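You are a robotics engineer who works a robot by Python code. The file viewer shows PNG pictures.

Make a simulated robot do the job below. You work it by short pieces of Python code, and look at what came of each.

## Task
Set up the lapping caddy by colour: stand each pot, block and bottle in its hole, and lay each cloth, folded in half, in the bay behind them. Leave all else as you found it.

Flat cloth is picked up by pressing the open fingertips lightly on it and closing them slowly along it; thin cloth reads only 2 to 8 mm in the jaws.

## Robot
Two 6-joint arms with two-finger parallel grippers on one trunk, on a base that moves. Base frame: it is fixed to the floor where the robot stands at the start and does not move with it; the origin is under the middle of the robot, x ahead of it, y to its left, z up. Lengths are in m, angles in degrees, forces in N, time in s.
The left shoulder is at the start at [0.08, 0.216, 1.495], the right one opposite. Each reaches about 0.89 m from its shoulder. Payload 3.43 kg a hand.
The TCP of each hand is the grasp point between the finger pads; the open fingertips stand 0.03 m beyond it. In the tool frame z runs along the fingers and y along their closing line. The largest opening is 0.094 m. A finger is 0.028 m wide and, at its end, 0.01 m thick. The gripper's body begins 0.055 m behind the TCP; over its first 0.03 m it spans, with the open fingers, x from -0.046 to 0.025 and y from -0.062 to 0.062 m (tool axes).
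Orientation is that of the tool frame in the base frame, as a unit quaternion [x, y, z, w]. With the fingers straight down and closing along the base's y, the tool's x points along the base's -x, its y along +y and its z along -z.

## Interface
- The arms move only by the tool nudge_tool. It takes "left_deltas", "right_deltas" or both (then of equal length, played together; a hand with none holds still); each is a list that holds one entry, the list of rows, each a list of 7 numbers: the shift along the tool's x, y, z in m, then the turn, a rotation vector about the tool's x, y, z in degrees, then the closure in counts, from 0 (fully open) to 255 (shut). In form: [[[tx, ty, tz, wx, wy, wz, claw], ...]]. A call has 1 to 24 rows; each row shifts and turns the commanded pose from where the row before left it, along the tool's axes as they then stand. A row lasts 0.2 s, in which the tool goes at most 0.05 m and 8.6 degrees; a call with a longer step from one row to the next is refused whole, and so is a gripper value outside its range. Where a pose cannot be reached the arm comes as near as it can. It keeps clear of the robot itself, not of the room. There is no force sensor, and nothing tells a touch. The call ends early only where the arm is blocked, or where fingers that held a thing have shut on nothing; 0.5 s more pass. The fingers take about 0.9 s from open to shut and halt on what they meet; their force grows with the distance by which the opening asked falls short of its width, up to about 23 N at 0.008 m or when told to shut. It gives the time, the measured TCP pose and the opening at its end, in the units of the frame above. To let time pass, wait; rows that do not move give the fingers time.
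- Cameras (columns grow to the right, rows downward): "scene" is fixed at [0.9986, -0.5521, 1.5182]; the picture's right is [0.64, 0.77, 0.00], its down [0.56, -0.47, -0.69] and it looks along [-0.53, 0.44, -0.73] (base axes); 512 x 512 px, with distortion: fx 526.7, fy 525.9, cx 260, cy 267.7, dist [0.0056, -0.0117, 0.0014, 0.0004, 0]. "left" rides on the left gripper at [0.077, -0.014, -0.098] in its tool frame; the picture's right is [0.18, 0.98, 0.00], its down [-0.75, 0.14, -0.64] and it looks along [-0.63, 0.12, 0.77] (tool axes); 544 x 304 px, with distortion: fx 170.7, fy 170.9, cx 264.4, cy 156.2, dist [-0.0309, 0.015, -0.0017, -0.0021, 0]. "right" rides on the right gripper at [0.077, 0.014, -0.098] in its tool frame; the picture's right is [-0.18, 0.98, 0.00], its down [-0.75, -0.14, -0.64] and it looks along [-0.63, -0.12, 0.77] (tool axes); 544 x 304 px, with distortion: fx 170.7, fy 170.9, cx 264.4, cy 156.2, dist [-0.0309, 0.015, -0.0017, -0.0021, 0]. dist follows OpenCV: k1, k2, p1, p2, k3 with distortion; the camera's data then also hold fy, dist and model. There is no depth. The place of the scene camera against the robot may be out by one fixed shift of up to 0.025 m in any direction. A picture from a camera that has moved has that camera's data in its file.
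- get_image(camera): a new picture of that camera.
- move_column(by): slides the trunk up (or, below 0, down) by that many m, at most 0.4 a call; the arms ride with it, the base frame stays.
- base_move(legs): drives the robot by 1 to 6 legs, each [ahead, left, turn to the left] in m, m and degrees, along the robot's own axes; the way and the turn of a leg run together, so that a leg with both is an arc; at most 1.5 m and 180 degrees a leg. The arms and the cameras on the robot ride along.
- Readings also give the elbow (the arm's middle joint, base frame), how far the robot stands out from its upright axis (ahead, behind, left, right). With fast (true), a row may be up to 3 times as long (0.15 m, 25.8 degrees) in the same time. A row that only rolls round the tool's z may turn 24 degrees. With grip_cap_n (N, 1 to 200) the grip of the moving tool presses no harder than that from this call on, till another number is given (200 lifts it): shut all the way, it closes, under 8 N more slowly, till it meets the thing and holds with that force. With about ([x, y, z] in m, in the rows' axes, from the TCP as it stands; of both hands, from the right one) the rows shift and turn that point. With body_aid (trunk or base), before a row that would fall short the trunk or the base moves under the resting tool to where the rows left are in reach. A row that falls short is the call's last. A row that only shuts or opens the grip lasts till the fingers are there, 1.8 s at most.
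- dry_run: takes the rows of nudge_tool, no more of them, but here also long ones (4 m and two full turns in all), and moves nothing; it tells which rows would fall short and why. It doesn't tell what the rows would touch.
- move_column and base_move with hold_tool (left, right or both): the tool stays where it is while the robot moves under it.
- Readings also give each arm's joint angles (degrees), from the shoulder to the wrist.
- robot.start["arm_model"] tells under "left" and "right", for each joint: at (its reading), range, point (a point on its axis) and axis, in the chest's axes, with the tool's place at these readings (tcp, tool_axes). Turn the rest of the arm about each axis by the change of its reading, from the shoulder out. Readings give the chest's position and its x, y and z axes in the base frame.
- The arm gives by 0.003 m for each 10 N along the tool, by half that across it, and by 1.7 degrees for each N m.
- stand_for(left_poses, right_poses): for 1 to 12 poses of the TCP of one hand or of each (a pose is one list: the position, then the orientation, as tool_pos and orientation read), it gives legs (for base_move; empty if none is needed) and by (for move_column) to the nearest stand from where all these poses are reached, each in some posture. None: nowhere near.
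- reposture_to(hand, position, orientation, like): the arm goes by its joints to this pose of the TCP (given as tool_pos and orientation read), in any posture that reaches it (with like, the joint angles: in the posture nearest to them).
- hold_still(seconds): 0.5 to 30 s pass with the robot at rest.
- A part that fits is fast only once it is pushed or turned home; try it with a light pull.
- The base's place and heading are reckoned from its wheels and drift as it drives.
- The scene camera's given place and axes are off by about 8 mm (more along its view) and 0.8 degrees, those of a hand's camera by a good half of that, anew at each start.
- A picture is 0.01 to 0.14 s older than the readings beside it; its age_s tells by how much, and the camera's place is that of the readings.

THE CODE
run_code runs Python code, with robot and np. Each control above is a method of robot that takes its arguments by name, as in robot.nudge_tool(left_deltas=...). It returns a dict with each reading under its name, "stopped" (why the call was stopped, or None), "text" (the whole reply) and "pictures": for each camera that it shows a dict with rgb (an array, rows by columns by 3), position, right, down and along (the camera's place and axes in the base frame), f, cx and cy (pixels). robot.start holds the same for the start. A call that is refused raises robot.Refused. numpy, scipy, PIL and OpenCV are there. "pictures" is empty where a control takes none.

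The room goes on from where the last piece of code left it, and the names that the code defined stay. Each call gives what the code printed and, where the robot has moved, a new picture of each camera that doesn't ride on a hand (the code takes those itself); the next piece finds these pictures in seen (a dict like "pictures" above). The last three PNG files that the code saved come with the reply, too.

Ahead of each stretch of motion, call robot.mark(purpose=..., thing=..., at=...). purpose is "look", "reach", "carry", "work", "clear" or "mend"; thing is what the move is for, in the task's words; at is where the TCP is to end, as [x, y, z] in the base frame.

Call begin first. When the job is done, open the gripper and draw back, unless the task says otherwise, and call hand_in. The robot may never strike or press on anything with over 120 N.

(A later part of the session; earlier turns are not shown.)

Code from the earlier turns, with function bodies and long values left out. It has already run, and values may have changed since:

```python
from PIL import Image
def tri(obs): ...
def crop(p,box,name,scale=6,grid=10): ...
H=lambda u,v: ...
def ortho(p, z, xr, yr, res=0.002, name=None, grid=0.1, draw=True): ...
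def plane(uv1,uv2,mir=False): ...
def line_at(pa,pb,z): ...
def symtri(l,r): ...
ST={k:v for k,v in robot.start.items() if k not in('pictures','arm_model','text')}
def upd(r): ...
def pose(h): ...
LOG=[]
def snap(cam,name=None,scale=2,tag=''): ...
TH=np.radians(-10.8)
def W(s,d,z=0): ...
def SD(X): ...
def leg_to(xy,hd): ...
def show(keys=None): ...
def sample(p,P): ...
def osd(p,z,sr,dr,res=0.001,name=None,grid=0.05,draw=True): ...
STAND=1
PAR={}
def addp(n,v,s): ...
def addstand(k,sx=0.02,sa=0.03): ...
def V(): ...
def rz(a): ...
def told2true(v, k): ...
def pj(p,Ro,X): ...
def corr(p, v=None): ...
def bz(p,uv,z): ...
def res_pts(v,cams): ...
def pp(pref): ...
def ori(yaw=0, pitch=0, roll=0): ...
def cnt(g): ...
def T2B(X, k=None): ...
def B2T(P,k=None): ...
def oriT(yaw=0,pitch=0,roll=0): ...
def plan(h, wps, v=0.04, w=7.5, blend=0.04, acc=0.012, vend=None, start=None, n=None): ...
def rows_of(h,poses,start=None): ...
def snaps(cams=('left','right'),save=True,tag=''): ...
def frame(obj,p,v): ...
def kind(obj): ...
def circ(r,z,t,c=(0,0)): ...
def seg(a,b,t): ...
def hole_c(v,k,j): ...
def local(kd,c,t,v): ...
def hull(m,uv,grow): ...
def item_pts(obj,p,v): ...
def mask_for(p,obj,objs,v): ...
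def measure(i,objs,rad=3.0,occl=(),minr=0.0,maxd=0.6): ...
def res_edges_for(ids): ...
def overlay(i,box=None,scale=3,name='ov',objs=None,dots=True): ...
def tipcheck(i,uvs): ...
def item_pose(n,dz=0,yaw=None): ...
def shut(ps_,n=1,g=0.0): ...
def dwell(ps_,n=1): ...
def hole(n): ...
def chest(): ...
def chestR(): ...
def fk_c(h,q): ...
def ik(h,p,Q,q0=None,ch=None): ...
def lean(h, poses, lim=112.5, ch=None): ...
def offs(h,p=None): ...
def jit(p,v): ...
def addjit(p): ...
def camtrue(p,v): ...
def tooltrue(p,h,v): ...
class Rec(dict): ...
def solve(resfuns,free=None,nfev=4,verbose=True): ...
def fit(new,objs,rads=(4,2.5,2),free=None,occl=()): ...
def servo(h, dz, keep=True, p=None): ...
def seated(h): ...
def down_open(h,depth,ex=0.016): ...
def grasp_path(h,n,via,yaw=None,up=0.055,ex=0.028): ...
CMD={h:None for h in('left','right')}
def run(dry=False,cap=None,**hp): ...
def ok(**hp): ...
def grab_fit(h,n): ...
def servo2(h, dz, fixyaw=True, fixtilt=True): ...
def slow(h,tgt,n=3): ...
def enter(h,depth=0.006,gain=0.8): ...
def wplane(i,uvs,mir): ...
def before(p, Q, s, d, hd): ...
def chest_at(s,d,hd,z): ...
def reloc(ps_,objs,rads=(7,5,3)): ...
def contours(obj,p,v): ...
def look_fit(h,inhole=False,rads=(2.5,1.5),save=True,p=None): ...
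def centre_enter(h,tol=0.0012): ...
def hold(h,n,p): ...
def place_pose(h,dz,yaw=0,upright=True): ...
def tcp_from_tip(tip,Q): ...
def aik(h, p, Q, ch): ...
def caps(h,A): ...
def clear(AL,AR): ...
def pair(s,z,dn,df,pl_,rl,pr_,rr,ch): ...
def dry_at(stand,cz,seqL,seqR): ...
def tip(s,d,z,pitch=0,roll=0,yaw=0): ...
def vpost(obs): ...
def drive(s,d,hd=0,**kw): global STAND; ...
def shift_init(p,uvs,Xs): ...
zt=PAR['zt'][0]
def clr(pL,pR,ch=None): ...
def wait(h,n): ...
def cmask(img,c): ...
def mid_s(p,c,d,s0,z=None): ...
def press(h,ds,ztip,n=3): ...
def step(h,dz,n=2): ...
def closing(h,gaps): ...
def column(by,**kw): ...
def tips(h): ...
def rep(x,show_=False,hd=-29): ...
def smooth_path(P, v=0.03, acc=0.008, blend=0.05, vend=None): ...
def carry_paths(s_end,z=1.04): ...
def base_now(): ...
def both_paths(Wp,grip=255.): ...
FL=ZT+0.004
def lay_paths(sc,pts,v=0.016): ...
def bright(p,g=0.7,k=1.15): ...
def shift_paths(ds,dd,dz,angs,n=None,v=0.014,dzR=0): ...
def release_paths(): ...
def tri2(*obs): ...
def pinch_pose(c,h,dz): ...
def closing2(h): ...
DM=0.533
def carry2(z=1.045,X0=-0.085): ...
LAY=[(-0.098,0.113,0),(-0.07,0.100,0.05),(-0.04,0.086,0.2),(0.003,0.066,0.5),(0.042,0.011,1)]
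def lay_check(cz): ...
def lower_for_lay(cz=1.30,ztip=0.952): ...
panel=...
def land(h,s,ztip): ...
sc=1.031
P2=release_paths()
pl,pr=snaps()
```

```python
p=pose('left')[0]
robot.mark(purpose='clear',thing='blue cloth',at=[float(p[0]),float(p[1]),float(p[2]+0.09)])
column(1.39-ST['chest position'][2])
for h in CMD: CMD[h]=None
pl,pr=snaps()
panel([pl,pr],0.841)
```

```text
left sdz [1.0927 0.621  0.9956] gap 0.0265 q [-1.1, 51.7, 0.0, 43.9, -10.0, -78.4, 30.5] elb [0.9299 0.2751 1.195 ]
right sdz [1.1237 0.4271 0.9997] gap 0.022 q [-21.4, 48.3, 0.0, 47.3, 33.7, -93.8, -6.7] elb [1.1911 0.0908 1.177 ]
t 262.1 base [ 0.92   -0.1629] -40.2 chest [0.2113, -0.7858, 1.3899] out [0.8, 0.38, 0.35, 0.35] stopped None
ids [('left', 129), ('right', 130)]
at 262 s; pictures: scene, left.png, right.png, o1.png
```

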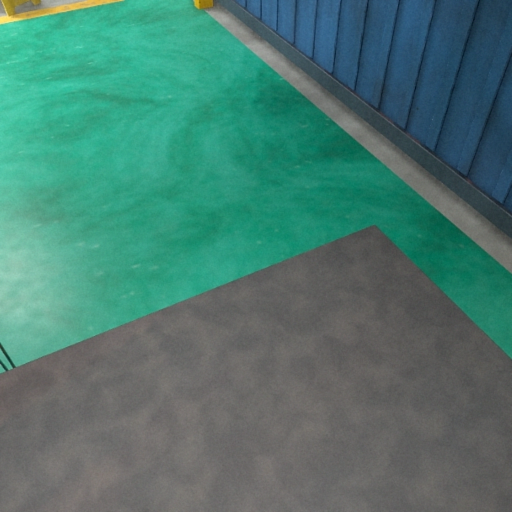

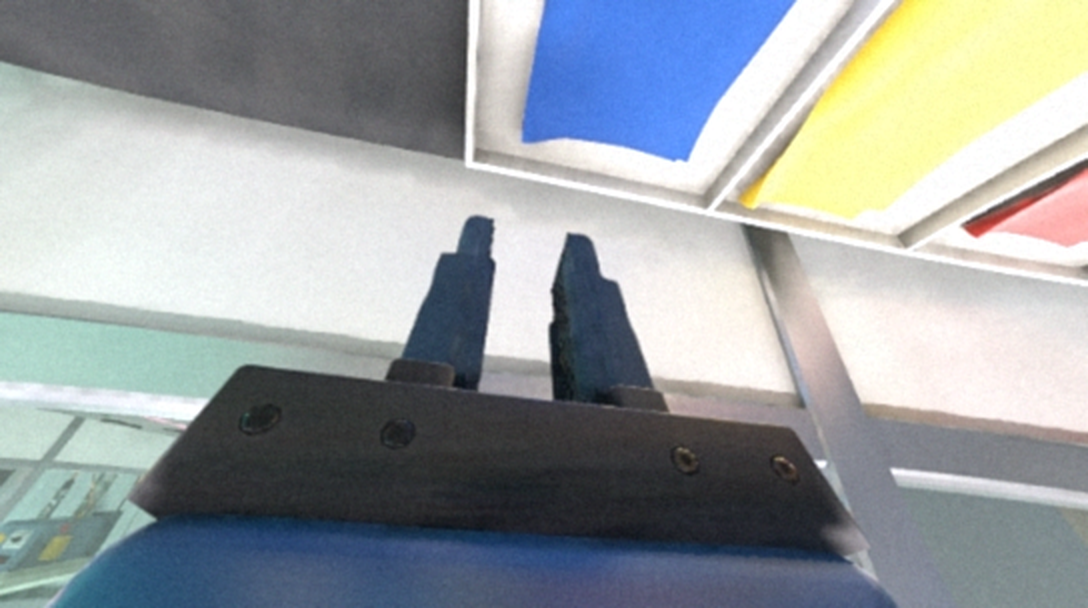

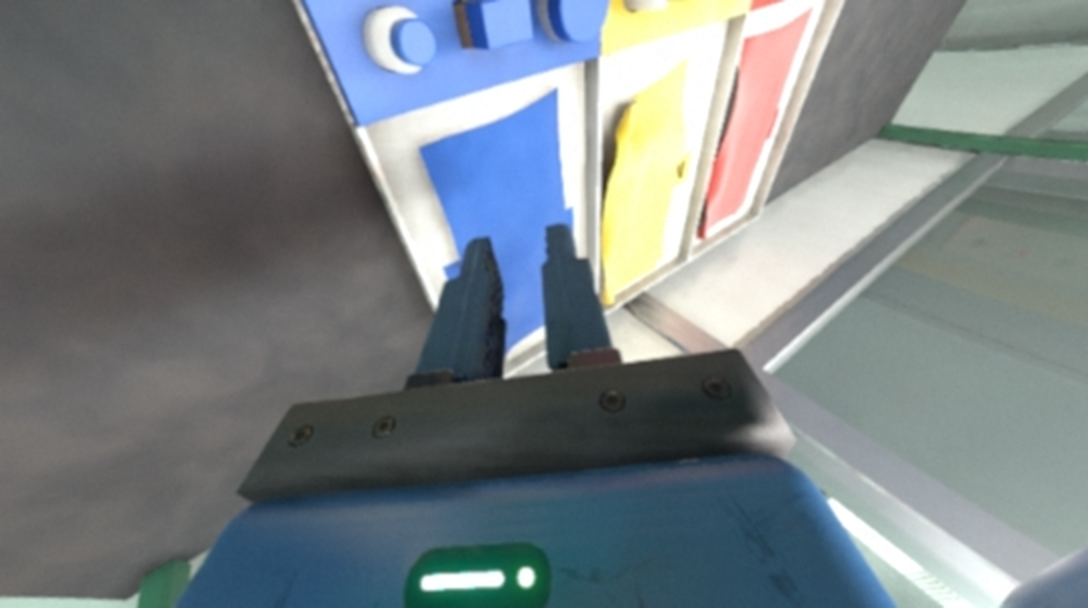

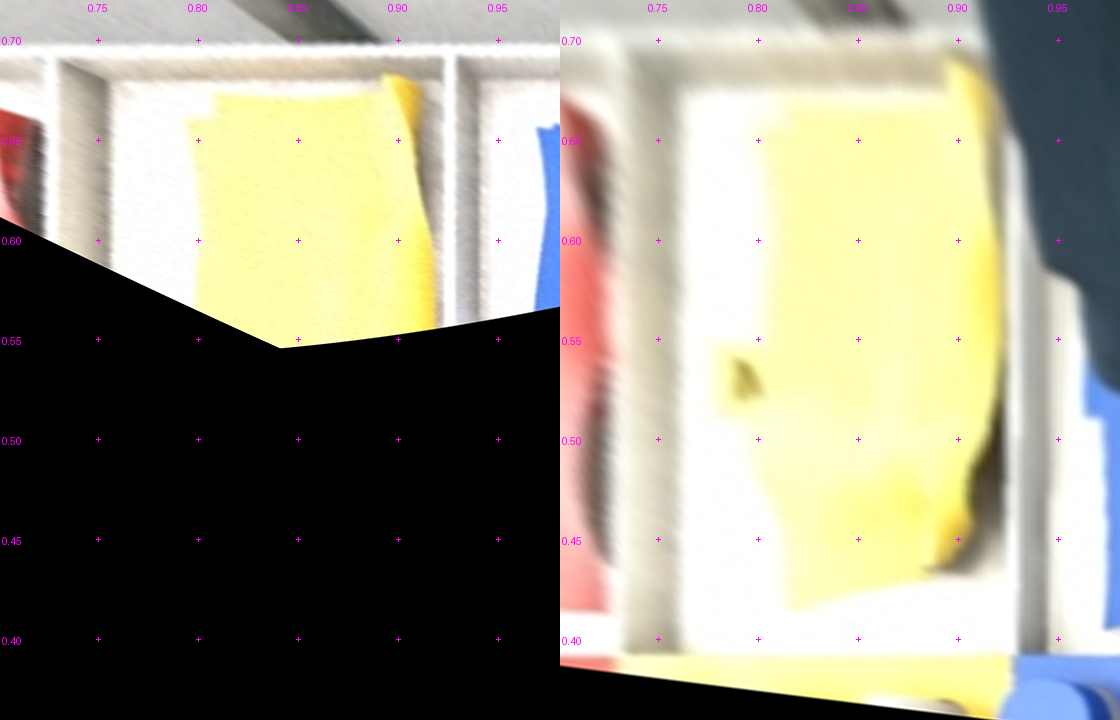

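```python
for i in range(98,131):
    p=LOG[i]; print(i,p.get('cam'),p.get('stand'),B2T(p['position']).round(3) if 'position' in p else list(p.keys()))
```

```text
98 right 5 [0.879 0.115 1.056]
99 left 5 [0.859 0.187 0.955]
100 right 5 [ 0.821 -0.013  0.955]
101 left 5 [0.856 0.186 0.95 ]
102 right 5 [ 0.818 -0.012  0.949]
103 left 5 [0.856 0.187 1.046]
104 right 5 [ 0.819 -0.012  1.043]
105 left 6 [0.578 0.537 1.153]
106 right 6 [0.624 0.353 1.151]
107 left 6 [0.708 0.517 0.929]
108 right 6 [0.749 0.345 0.946]
109 left 6 [0.722 0.514 0.974]
110 right 6 [0.779 0.341 0.992]
111 left 6 [0.721 0.514 1.08 ]
112 right 6 [0.779 0.342 1.099]
113 left 7 [0.572 0.187 0.989]
114 right 7 [ 0.535 -0.012  0.988]
115 left 7 [0.559 0.186 0.95 ]
116 right 7 [ 0.522 -0.012  0.949]
117 left 7 [0.56  0.186 0.95 ]
118 right 7 [ 0.523 -0.012  0.949]
119 left 7 [0.56  0.187 1.043]
120 right 7 [ 0.522 -0.012  1.042]
121 left 8 [0.965 0.525 1.152]
122 right 8 [1.011 0.339 1.152]
123 left 8 [0.965 0.524 1.061]
124 right 8 [1.012 0.339 1.062]
125 left 8 [1.088 0.518 0.929]
126 right 8 [1.13  0.343 0.946]
127 left 8 [1.099 0.514 0.973]
128 right 8 [1.157 0.34  0.992]
129 left 8 [1.099 0.514 1.062]
130 right 8 [1.158 0.34  1.08 ]
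at 262 s; pictures: none, as the robot has not moved
```

```python
def enh(i,box,scale=5,ch=None):
    a=LOG[i]['rgb']; im=Image.fromarray(a).crop(box).resize(((box[2]-box[0])*scale,(box[3]-box[1])*scale),Image.BICUBIC); return im
ims=[enh(108,(230,30,380,170)),enh(110,(220,30,370,170)),enh(112,(200,20,350,160))]
im=Image.new('RGB',(1500,1400))
im.paste(ims[0],(0,0)); im.paste(ims[1],(750,0)); im.paste(ims[2],(0,700)); im.paste(enh(106,(200,30,350,170)),(750,700)); im.save('a.png')
ims=[enh(122,(200,30,300,130),7),enh(124,(230,30,330,130),7),enh(126,(330,20,430,120),7),enh(128,(310,15,410,115),7)]
im=Image.new('RGB',(1400,1400))
for k,a in enumerate(ims): im.paste(a,(700*(k%2),700*(k//2)))
im.save('b.png')
```

```text
at 262 s; pictures: a.png, b.png
```

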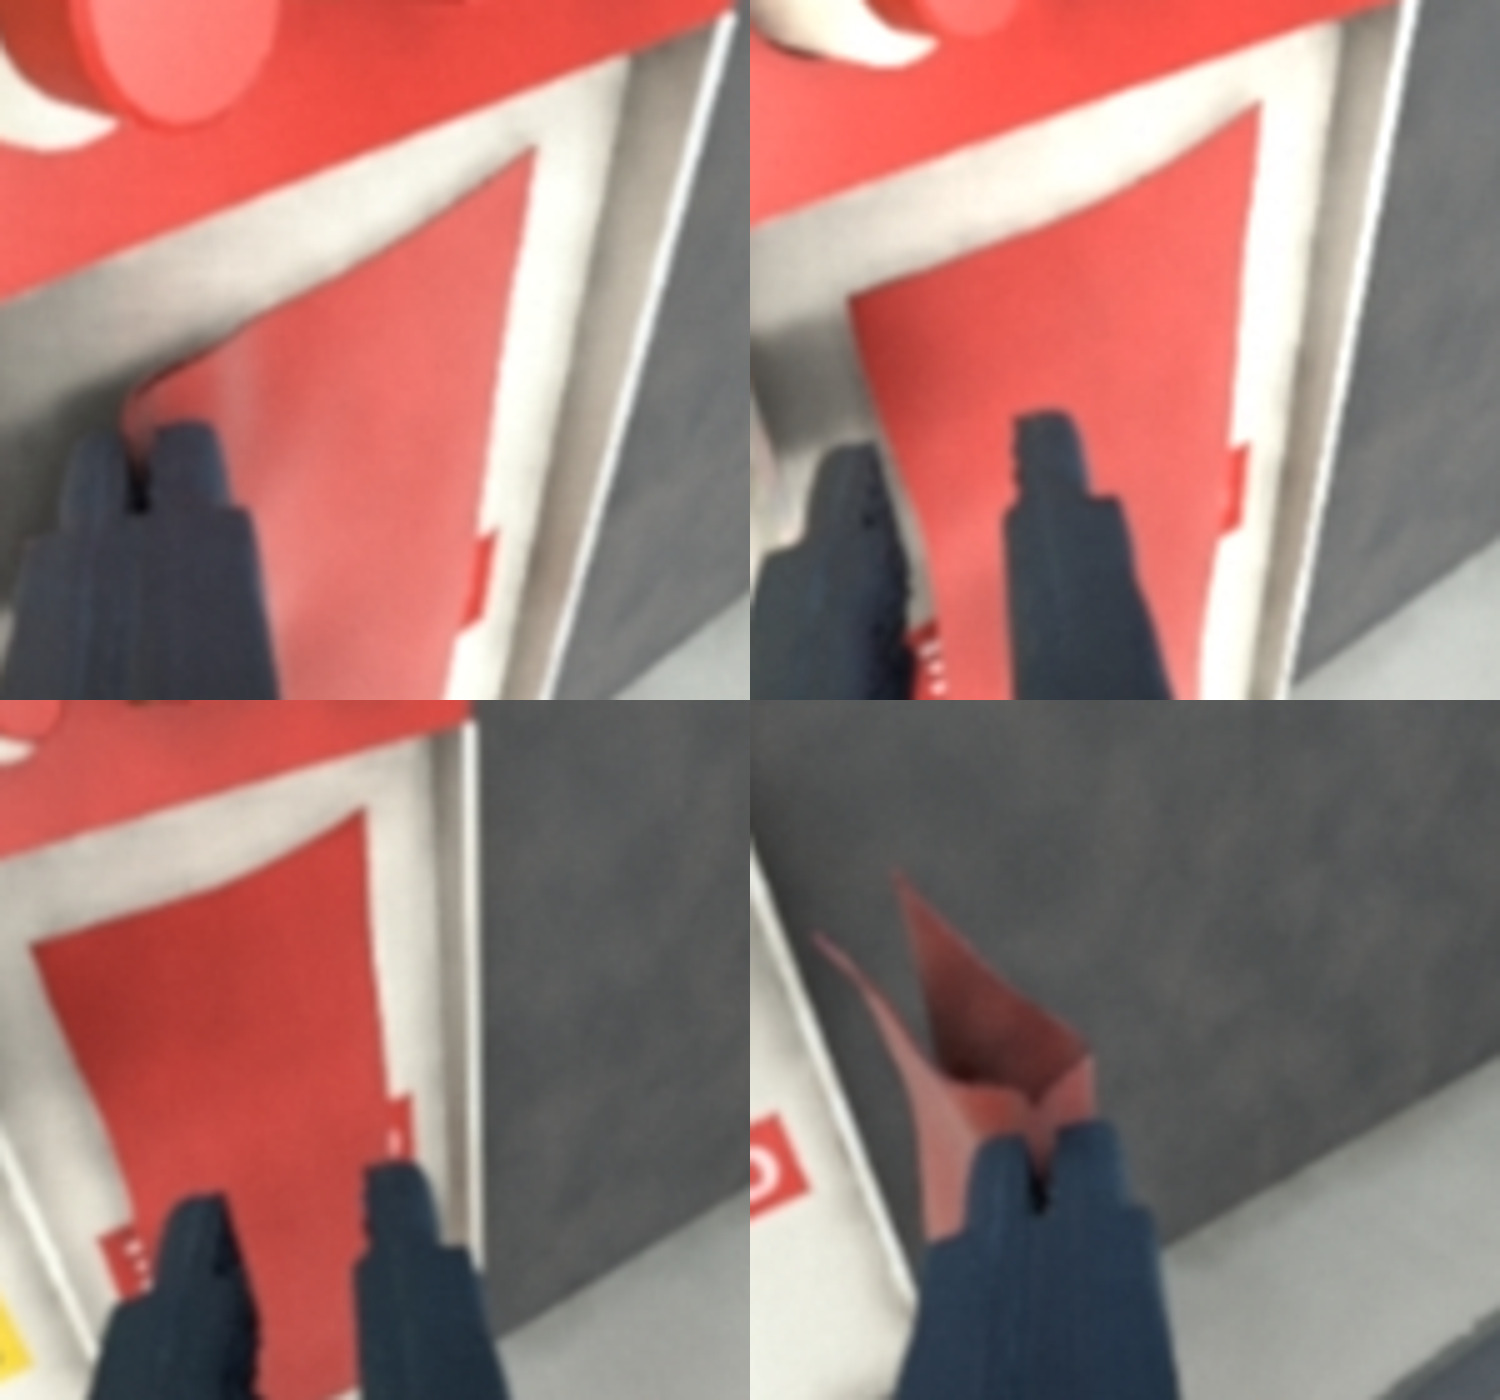

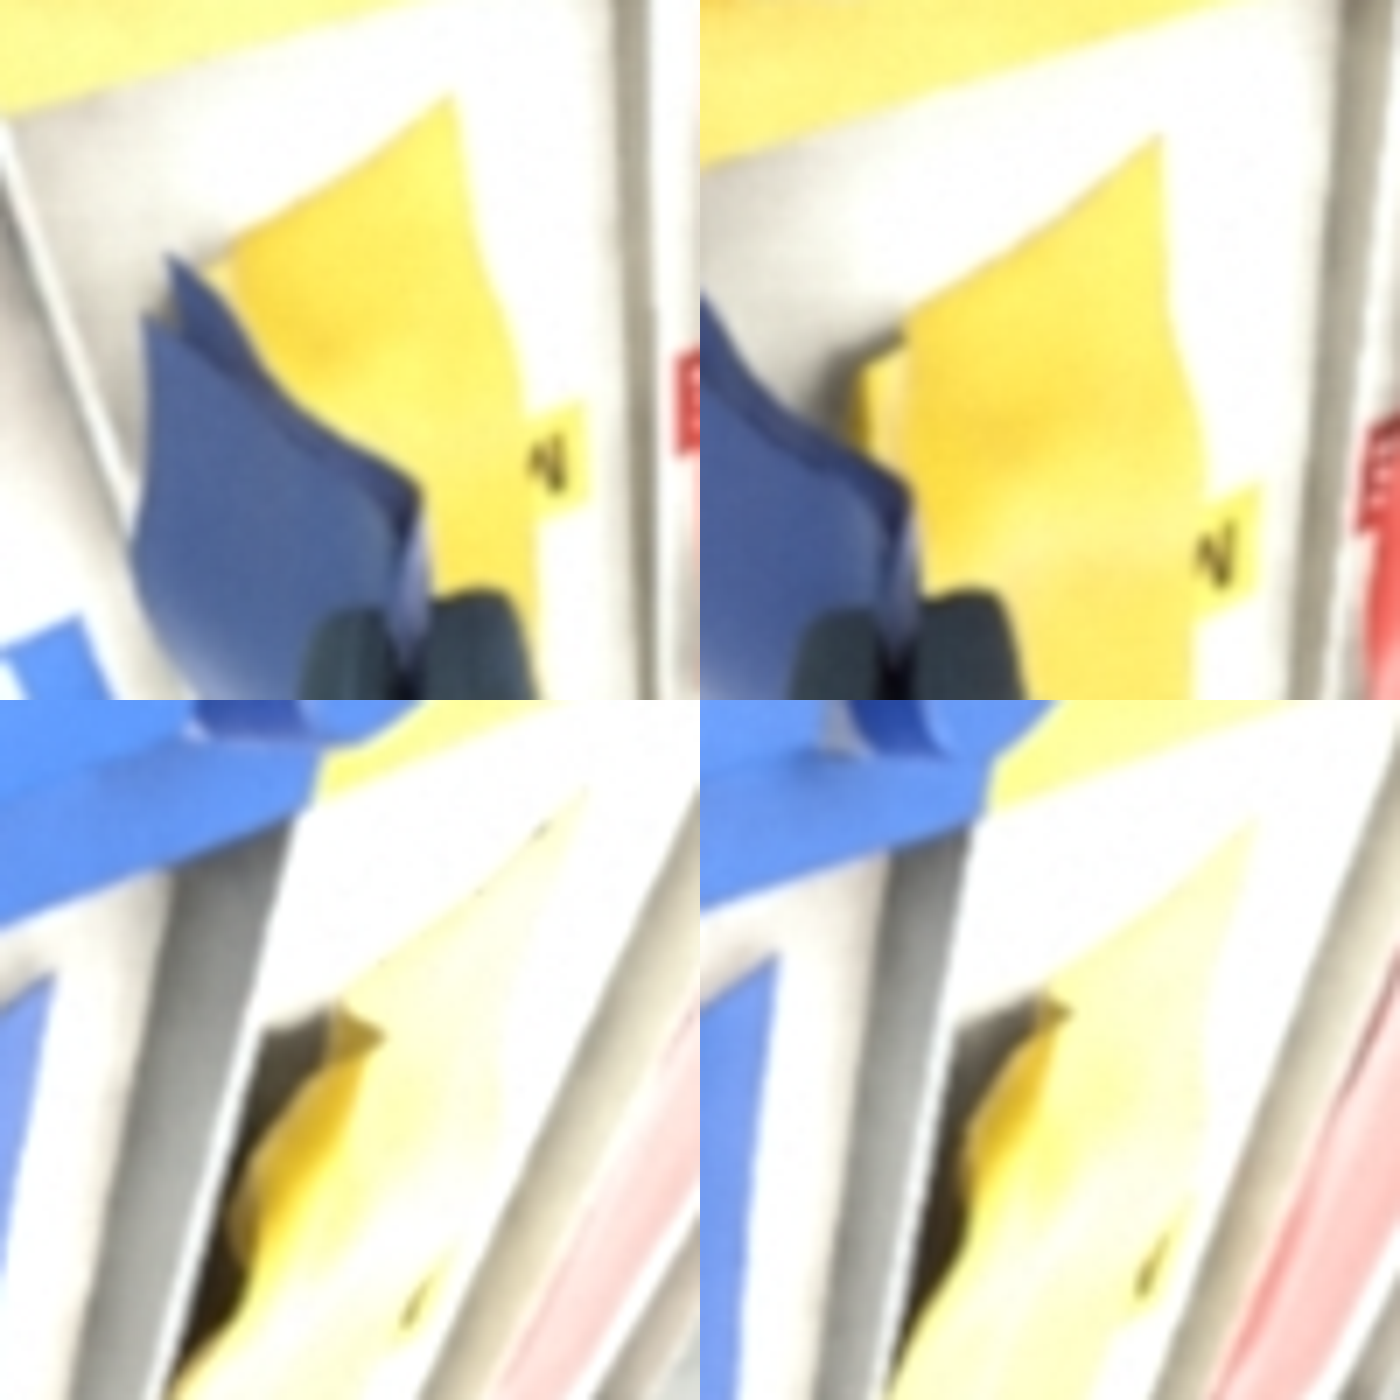

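```python
for i in range(76,98):
    p=LOG[i]; print(i,p.get('cam'),p.get('stand'),B2T(p['position']).round(3))
```

```text
76 right 4 [1.11  0.003 0.949]
77 left 4 [1.147 0.18  1.042]
78 right 4 [1.112 0.002 1.041]
79 left 4 [1.103 0.299 1.169]
80 right 4 [1.147 0.132 1.164]
81 left 5 [0.792 0.529 1.148]
82 right 5 [0.847 0.362 1.141]
83 left 5 [0.791 0.528 1.059]
84 right 5 [0.846 0.363 1.051]
85 left 5 [0.791 0.528 1.058]
86 right 5 [0.846 0.363 1.061]
87 left 5 [0.834 0.525 0.997]
88 right 5 [0.886 0.362 0.996]
89 left 5 [0.874 0.527 0.987]
90 right 5 [0.921 0.372 0.996]
91 left 5 [0.911 0.523 0.928]
92 right 5 [0.957 0.365 0.938]
93 left 5 [0.921 0.52  0.972]
94 right 5 [0.985 0.362 0.983]
95 left 5 [0.921 0.52  1.13 ]
96 right 5 [0.986 0.362 1.14 ]
97 left 5 [0.887 0.301 1.053]
at 262 s; pictures: none, as the robot has not moved
```

```python
im=Image.new('RGB',(1500,1400))
for k,i in enumerate([84,86,88,90]): im.paste(enh(i,(200,20,350,160)),(750*(k%2),700*(k//2)))
im.save('a.png')
im=Image.new('RGB',(1500,1400))
for k,i in enumerate([92,94,96]): im.paste(enh(i,(210,20,360,160)),(750*(k%2),700*(k//2)))
im.paste(enh(108,(100,100,250,240)),(750,700))
im.save('b.png')
```

```text
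at 262 s; pictures: a.png, b.png
```

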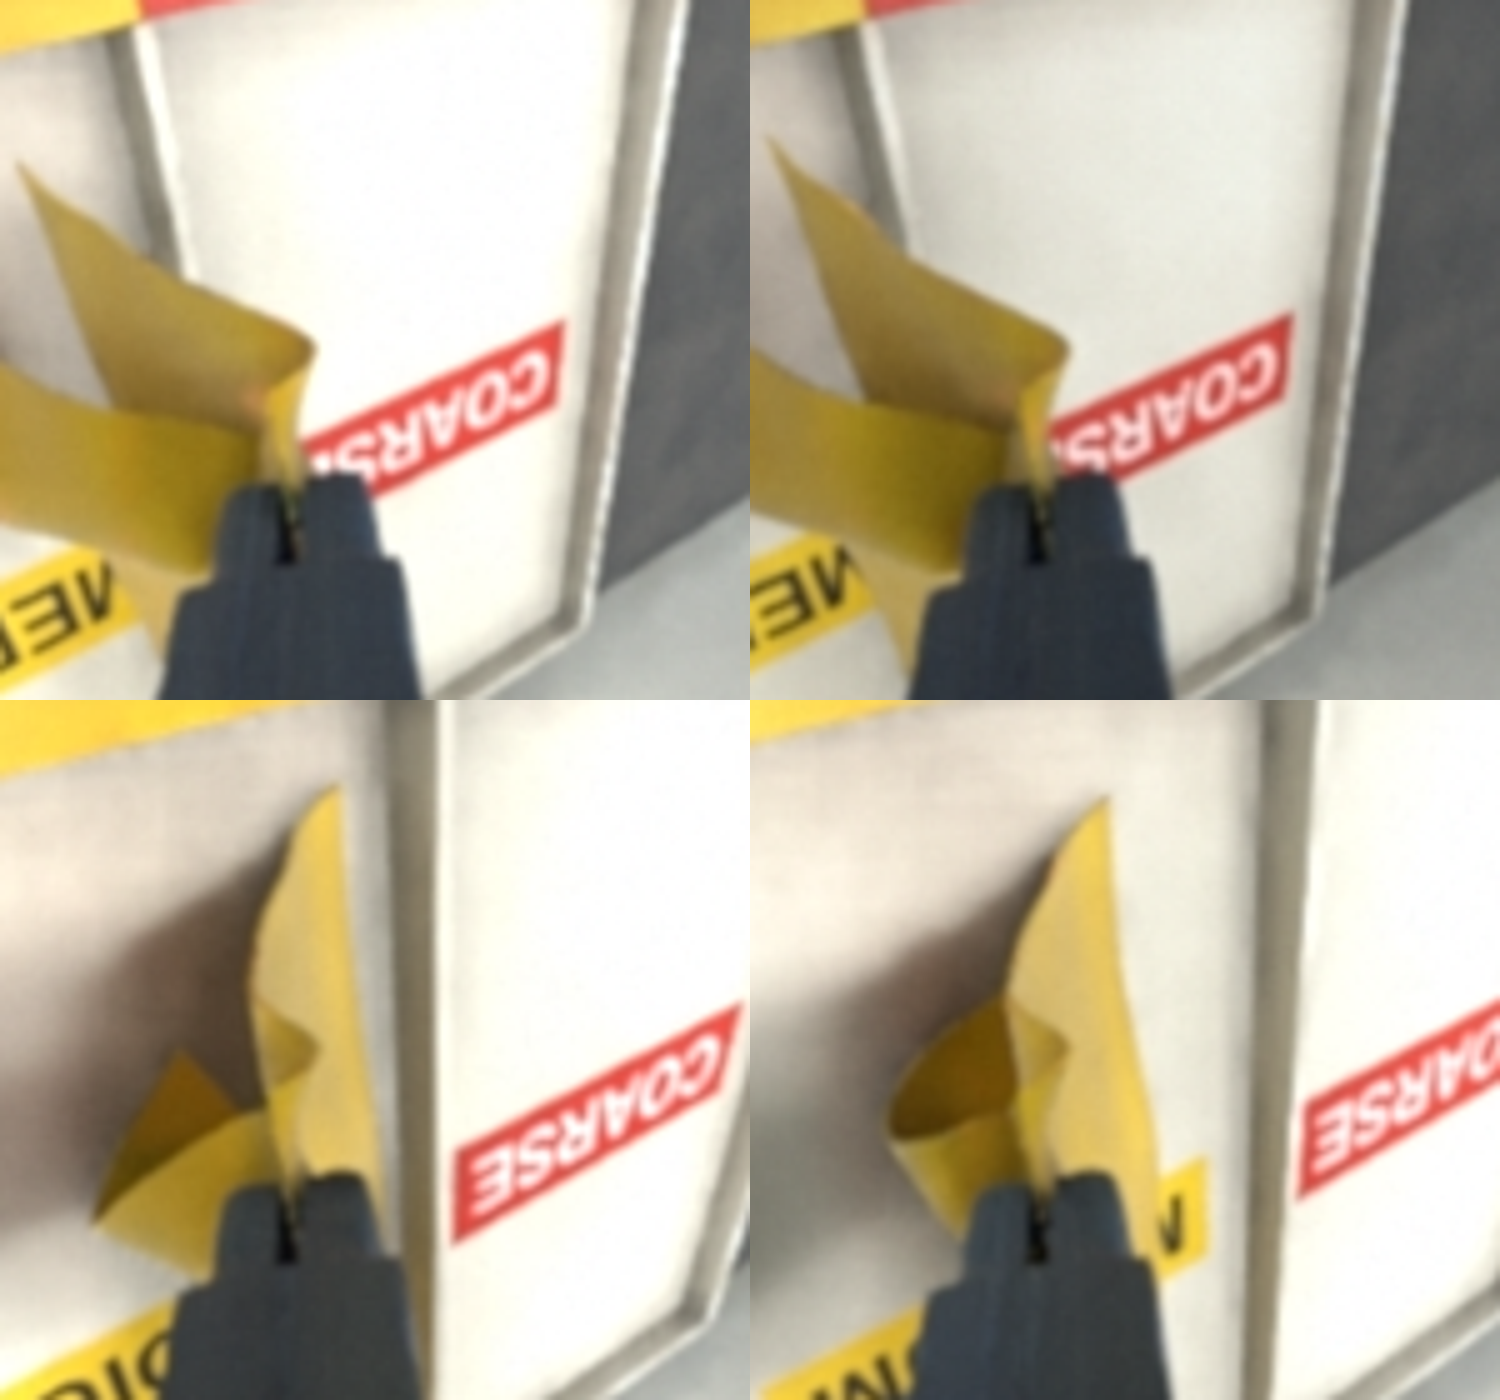

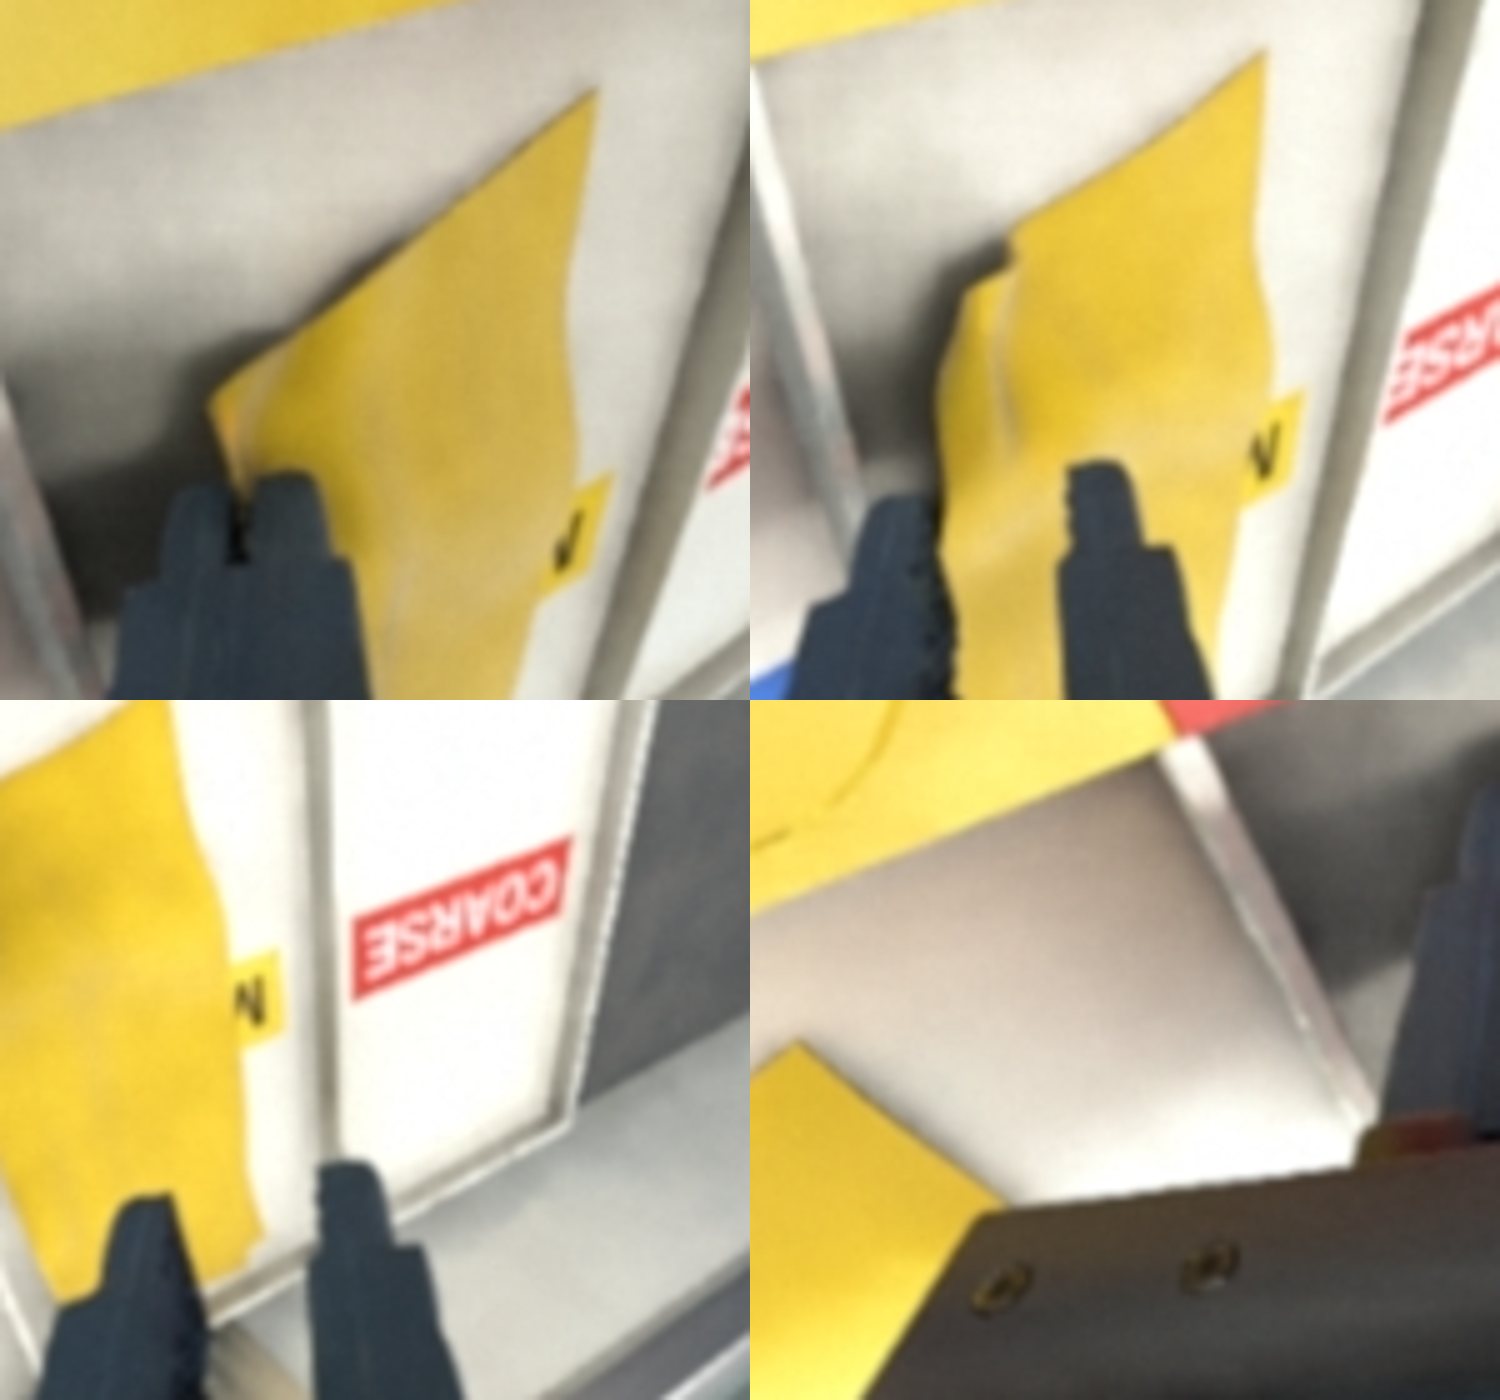

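```python
im=Image.new('RGB',(1500,1400))
for k,(i,b) in enumerate([(93,(230,60,380,200)),(123,(260,30,410,170)),(127,(360,60,510,200)),(129,(340,20,490,160))]): im.paste(enh(i,b),(750*(k%2),700*(k//2)))
im.save('a.png')
```

```text
at 262 s; pictures: a.png
```

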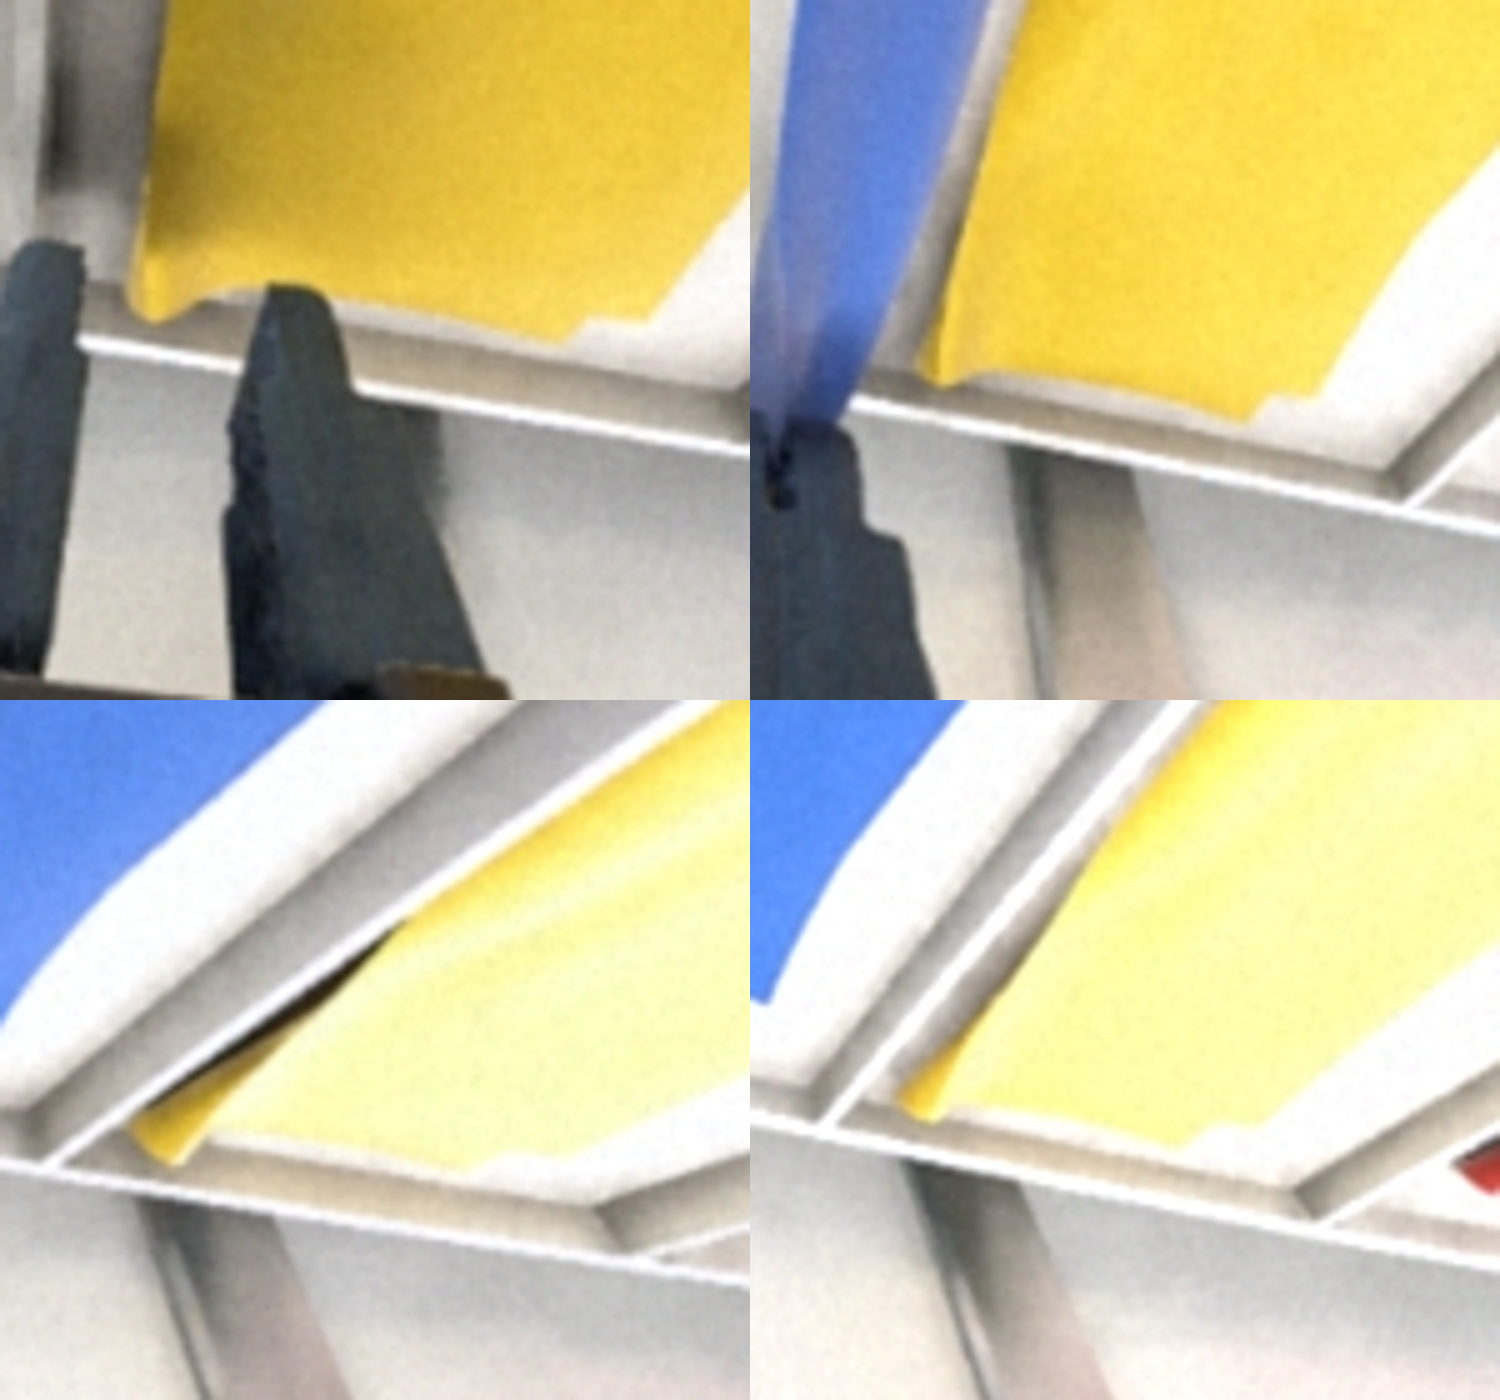

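```python
def t3(*o): return tri2(*[(i,(u-.5,v-.5)) for i,(u,v) in o])
print('far top',t3((93,(261,124.4)),(123,(298.4,107.4)),(127,(395.6,153.2)),(129,(377,104.4))))
print('far right',t3((123,(293.6,102.4)),(127,(386,145.4)),(129,(369.4,100.4))))
print('far corner a',t3((93,(342,128.6)),(123,(359.6,114.4)),(127,(452,154)),(129,(426.6,110))))
print('far corner b',t3((93,(359,124)),(123,(373.4,109)),(127,(475,151.6)),(129,(442,105))))
print('near low fold',t3((94,(253,78.4)),(124,(252.6,82.9)),(126,(385,67.9)),(128,(363.3,59.6))))
print('near ridge',t3((94,(262,67.4)),(124,(259.3,75.7)),(126,(377.9,62.4)),(128,(358.6,55.7))))
print('near corner',t3((94,(313,29.6)),(124,(296,49)),(126,(414,32.6)),(128,(389.4,31.6)),(122,(264.7,43))))
print('wall corner',t3((123,(392,131.4)),(127,(487,173)),(129,(454.6,125))))
print('wall corner2',t3((127,(369.6,154)),(129,(355,106))))
im=Image.new('RGB',(1500,1400))
for k,i in enumerate([93,94,124,128]):
    im.paste(osd(corr(LOG[i]),zt+0.015,(0.78,0.96),(0.58,0.748) if i==93 else (0.39,0.558),0.00024,grid=0.02),(750*(k%2),700*(k//2)))
im.save('a.png')
```

```text
far top (array([0.9038, 0.6743, 0.0161]), [array([-0.1,  0.1]), array([ 0.4, -0.6]), array([-0.1,  0.2]), array([-0.3,  0.3])])
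far right (array([0.9099, 0.6781, 0.0027]), [array([0.1, 0.3]), array([0. , 0.3]), array([-0.1, -0.5])])
far corner a (array([ 0.8004,  0.6772, -0.0018]), [array([0.3, 0.2]), array([ 0.1, -0.2]), array([0.3, 0.3]), array([-0.6, -0.2])])
far corner b (array([0.7891, 0.6613, 0.0012]), [array([-0. ,  0.2]), array([-0. , -0.4]), array([-0.8, -0.1]), array([0.6, 0.2])])
near low fold (array([0.9072, 0.4287, 0.0224]), [array([ 0.6, -1.6]), array([-0.6, -0.9]), array([0.4, 1.3]), array([-0.5,  0.9])])
near ridge (array([ 0.8814,  0.4331, -0.001 ]), [array([ 0., -1.]), array([-0.2, -0.3]), array([-0. ,  0.6]), array([-0. ,  0.6])])
near corner (array([ 0.8057,  0.4153, -0.0026]), [array([-0.2,  0.6]), array([-0. ,  0.1]), array([-0.2, -0.2]), array([ 0.3, -0.3]), array([ 0. , -0.1])])
wall corner (array([0.7464, 0.6825, 0.0172]), [array([-0.1, -0.4]), array([ 0.1, -0.3]), array([-0.1,  0.6])])
wall corner2 (array([0.9338, 0.6845, 0.0162]), [array([-0.2,  0. ]), array([ 0.2, -0.1])])
at 262 s; pictures: a.png
```

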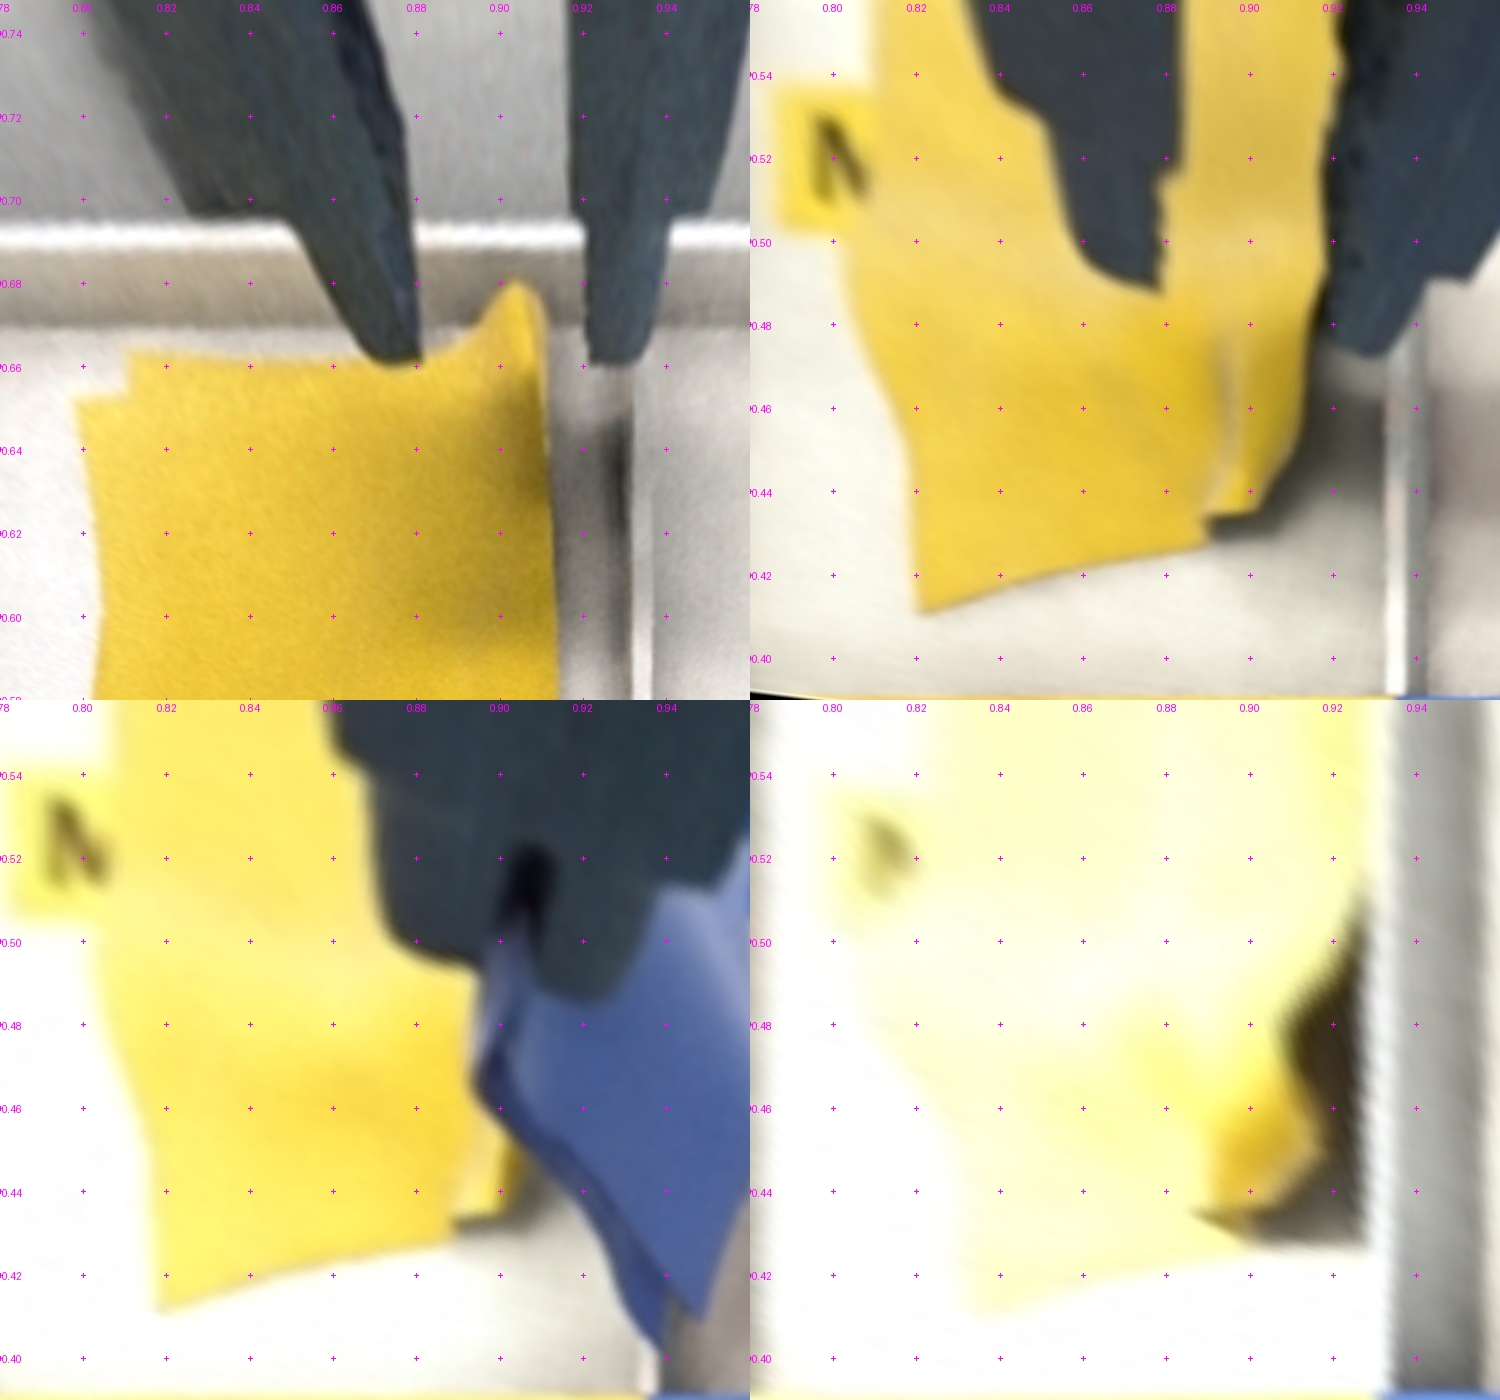

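```python
Rc0,c0=chestR(); x,y,h0=ST['robot x, y, heading']; coff=Rc0.T@(c0-[x,y,0])
def ch_at(s,d,hd,cz):
    b1=T2B([s,d,0]); h1=np.radians(np.degrees(TH-PAR[f'st{STAND}.a'][0])+hd); R=rz(h1); c=b1+R@coff; c[2]=cz; return R,c
def ev(ch,L,R):
    A=aik('left',*tip(*L),ch); B=aik('right',*tip(*R),ch); return A,B,clear(A,B)
import itertools
res=[]
for s,hd,cz in itertools.product([0.74,0.77,0.80,0.83,0.86,0.89,0.92],[-36,-29,-22,-15],[1.22,1.26,1.30]):
    ch=ch_at(s,-0.158,hd,cz); best=None
    Ls=[(p,r,aik('left',*tip(0.904,0.652,FL+0.004,p,r),ch)) for p in range(0,36,3) for r in(-10,-5,0,5)]
    Rs=[(p,r,aik('right',*tip(0.899,0.437,FL+0.01,p,r),ch)) for p in(0,3,6) for r in range(10,40,4)]
    Ls=[x for x in Ls if x[2]['D']<0.670 and x[2]['wb']<111]; Rs=[x for x in Rs if x[2]['D']<0.670 and x[2]['wb']<111 and abs(x[2]['j1'])<53]
    cand=sorted([(l[0]+0.3*abs(l[1])+0.5*r[1],l,r) for l in Ls for r in Rs],key=lambda x:x[0])
    for c,l,r in cand[:400]:
        cl=clear(l[2],r[2])
        if cl>0.02: best=(c,s,hd,cz,l[:2],r[:2],round(cl,3),round(l[2]['D'],3),round(r[2]['D'],3)); break
    if best: res.append(best)
for r in sorted(res)[:30]: print(r)
```

```text
(6.5, 0.83, -36, 1.22, (0, -5), (6, 10), np.float64(0.023), np.float64(0.665), np.float64(0.664))
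(8.0, 0.8, -36, 1.22, (0, -10), (6, 10), np.float64(0.046), np.float64(0.668), np.float64(0.659))
(8.0, 0.86, -36, 1.22, (0, -10), (6, 10), np.float64(0.028), np.float64(0.654), np.float64(0.67))
(8.0, 0.89, -29, 1.22, (0, -10), (3, 10), np.float64(0.021), np.float64(0.668), np.float64(0.663))
(10.0, 0.92, -29, 1.22, (0, -10), (3, 14), np.float64(0.027), np.float64(0.664), np.float64(0.668))
(11.0, 0.77, -36, 1.22, (3, -10), (3, 10), np.float64(0.048), np.float64(0.666), np.float64(0.668))
(11.0, 0.8, -36, 1.26, (3, -10), (6, 10), np.float64(0.044), np.float64(0.668), np.float64(0.67))
(11.0, 0.86, -29, 1.22, (3, -10), (0, 10), np.float64(0.025), np.float64(0.663), np.float64(0.667))
(11.0, 0.89, -29, 1.26, (3, -10), (6, 10), np.float64(0.022), np.float64(0.668), np.float64(0.663))
(12.5, 0.83, -29, 1.22, (6, -5), (6, 10), np.float64(0.024), np.float64(0.664), np.float64(0.638))
(13.0, 0.92, -29, 1.26, (3, -10), (6, 14), np.float64(0.028), np.float64(0.663), np.float64(0.668))
(14.0, 0.74, -36, 1.22, (6, -10), (3, 10), np.float64(0.052), np.float64(0.666), np.float64(0.666))
(14.0, 0.77, -36, 1.26, (6, -10), (6, 10), np.float64(0.049), np.float64(0.667), np.float64(0.667))
(14.0, 0.8, -29, 1.22, (6, -10), (0, 10), np.float64(0.038), np.float64(0.668), np.float64(0.656))
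(14.0, 0.86, -29, 1.26, (6, -10), (3, 10), np.float64(0.026), np.float64(0.663), np.float64(0.667))
(14.0, 0.89, -22, 1.22, (6, -10), (3, 10), np.float64(0.022), np.float64(0.668), np.float64(0.638))
(15.5, 0.83, -29, 1.26, (9, -5), (6, 10), np.float64(0.021), np.float64(0.665), np.float64(0.649))
(16.0, 0.92, -22, 1.22, (6, -10), (0, 14), np.float64(0.027), np.float64(0.662), np.float64(0.654))
(17.0, 0.74, -36, 1.26, (9, -10), (6, 10), np.float64(0.053), np.float64(0.667), np.float64(0.665))
(17.0, 0.77, -29, 1.22, (9, -10), (0, 10), np.float64(0.041), np.float64(0.668), np.float64(0.653))
(17.0, 0.8, -29, 1.26, (9, -10), (0, 10), np.float64(0.034), np.float64(0.669), np.float64(0.667))
(17.0, 0.86, -29, 1.3, (9, -10), (6, 10), np.float64(0.028), np.float64(0.666), np.float64(0.669))
(17.0, 0.86, -22, 1.22, (9, -10), (0, 10), np.float64(0.025), np.float64(0.664), np.float64(0.641))
(17.0, 0.89, -22, 1.26, (9, -10), (6, 10), np.float64(0.023), np.float64(0.668), np.float64(0.638))
(18.5, 0.83, -22, 1.22, (12, -5), (6, 10), np.float64(0.022), np.float64(0.667), np.float64(0.612))
(19.0, 0.92, -22, 1.26, (9, -10), (0, 14), np.float64(0.026), np.float64(0.662), np.float64(0.665))
(20.0, 0.74, -29, 1.22, (12, -10), (0, 10), np.float64(0.04), np.float64(0.669), np.float64(0.651))
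(20.0, 0.77, -29, 1.26, (12, -10), (0, 10), np.float64(0.037), np.float64(0.669), np.float64(0.664))
(20.0, 0.83, -29, 1.3, (12, -10), (6, 10), np.float64(0.033), np.float64(0.664), np.float64(0.663))
(20.0, 0.86, -22, 1.26, (12, -10), (0, 10), np.float64(0.022), np.float64(0.665), np.float64(0.652))
at 262 s; pictures: none, as the robot has not moved
```

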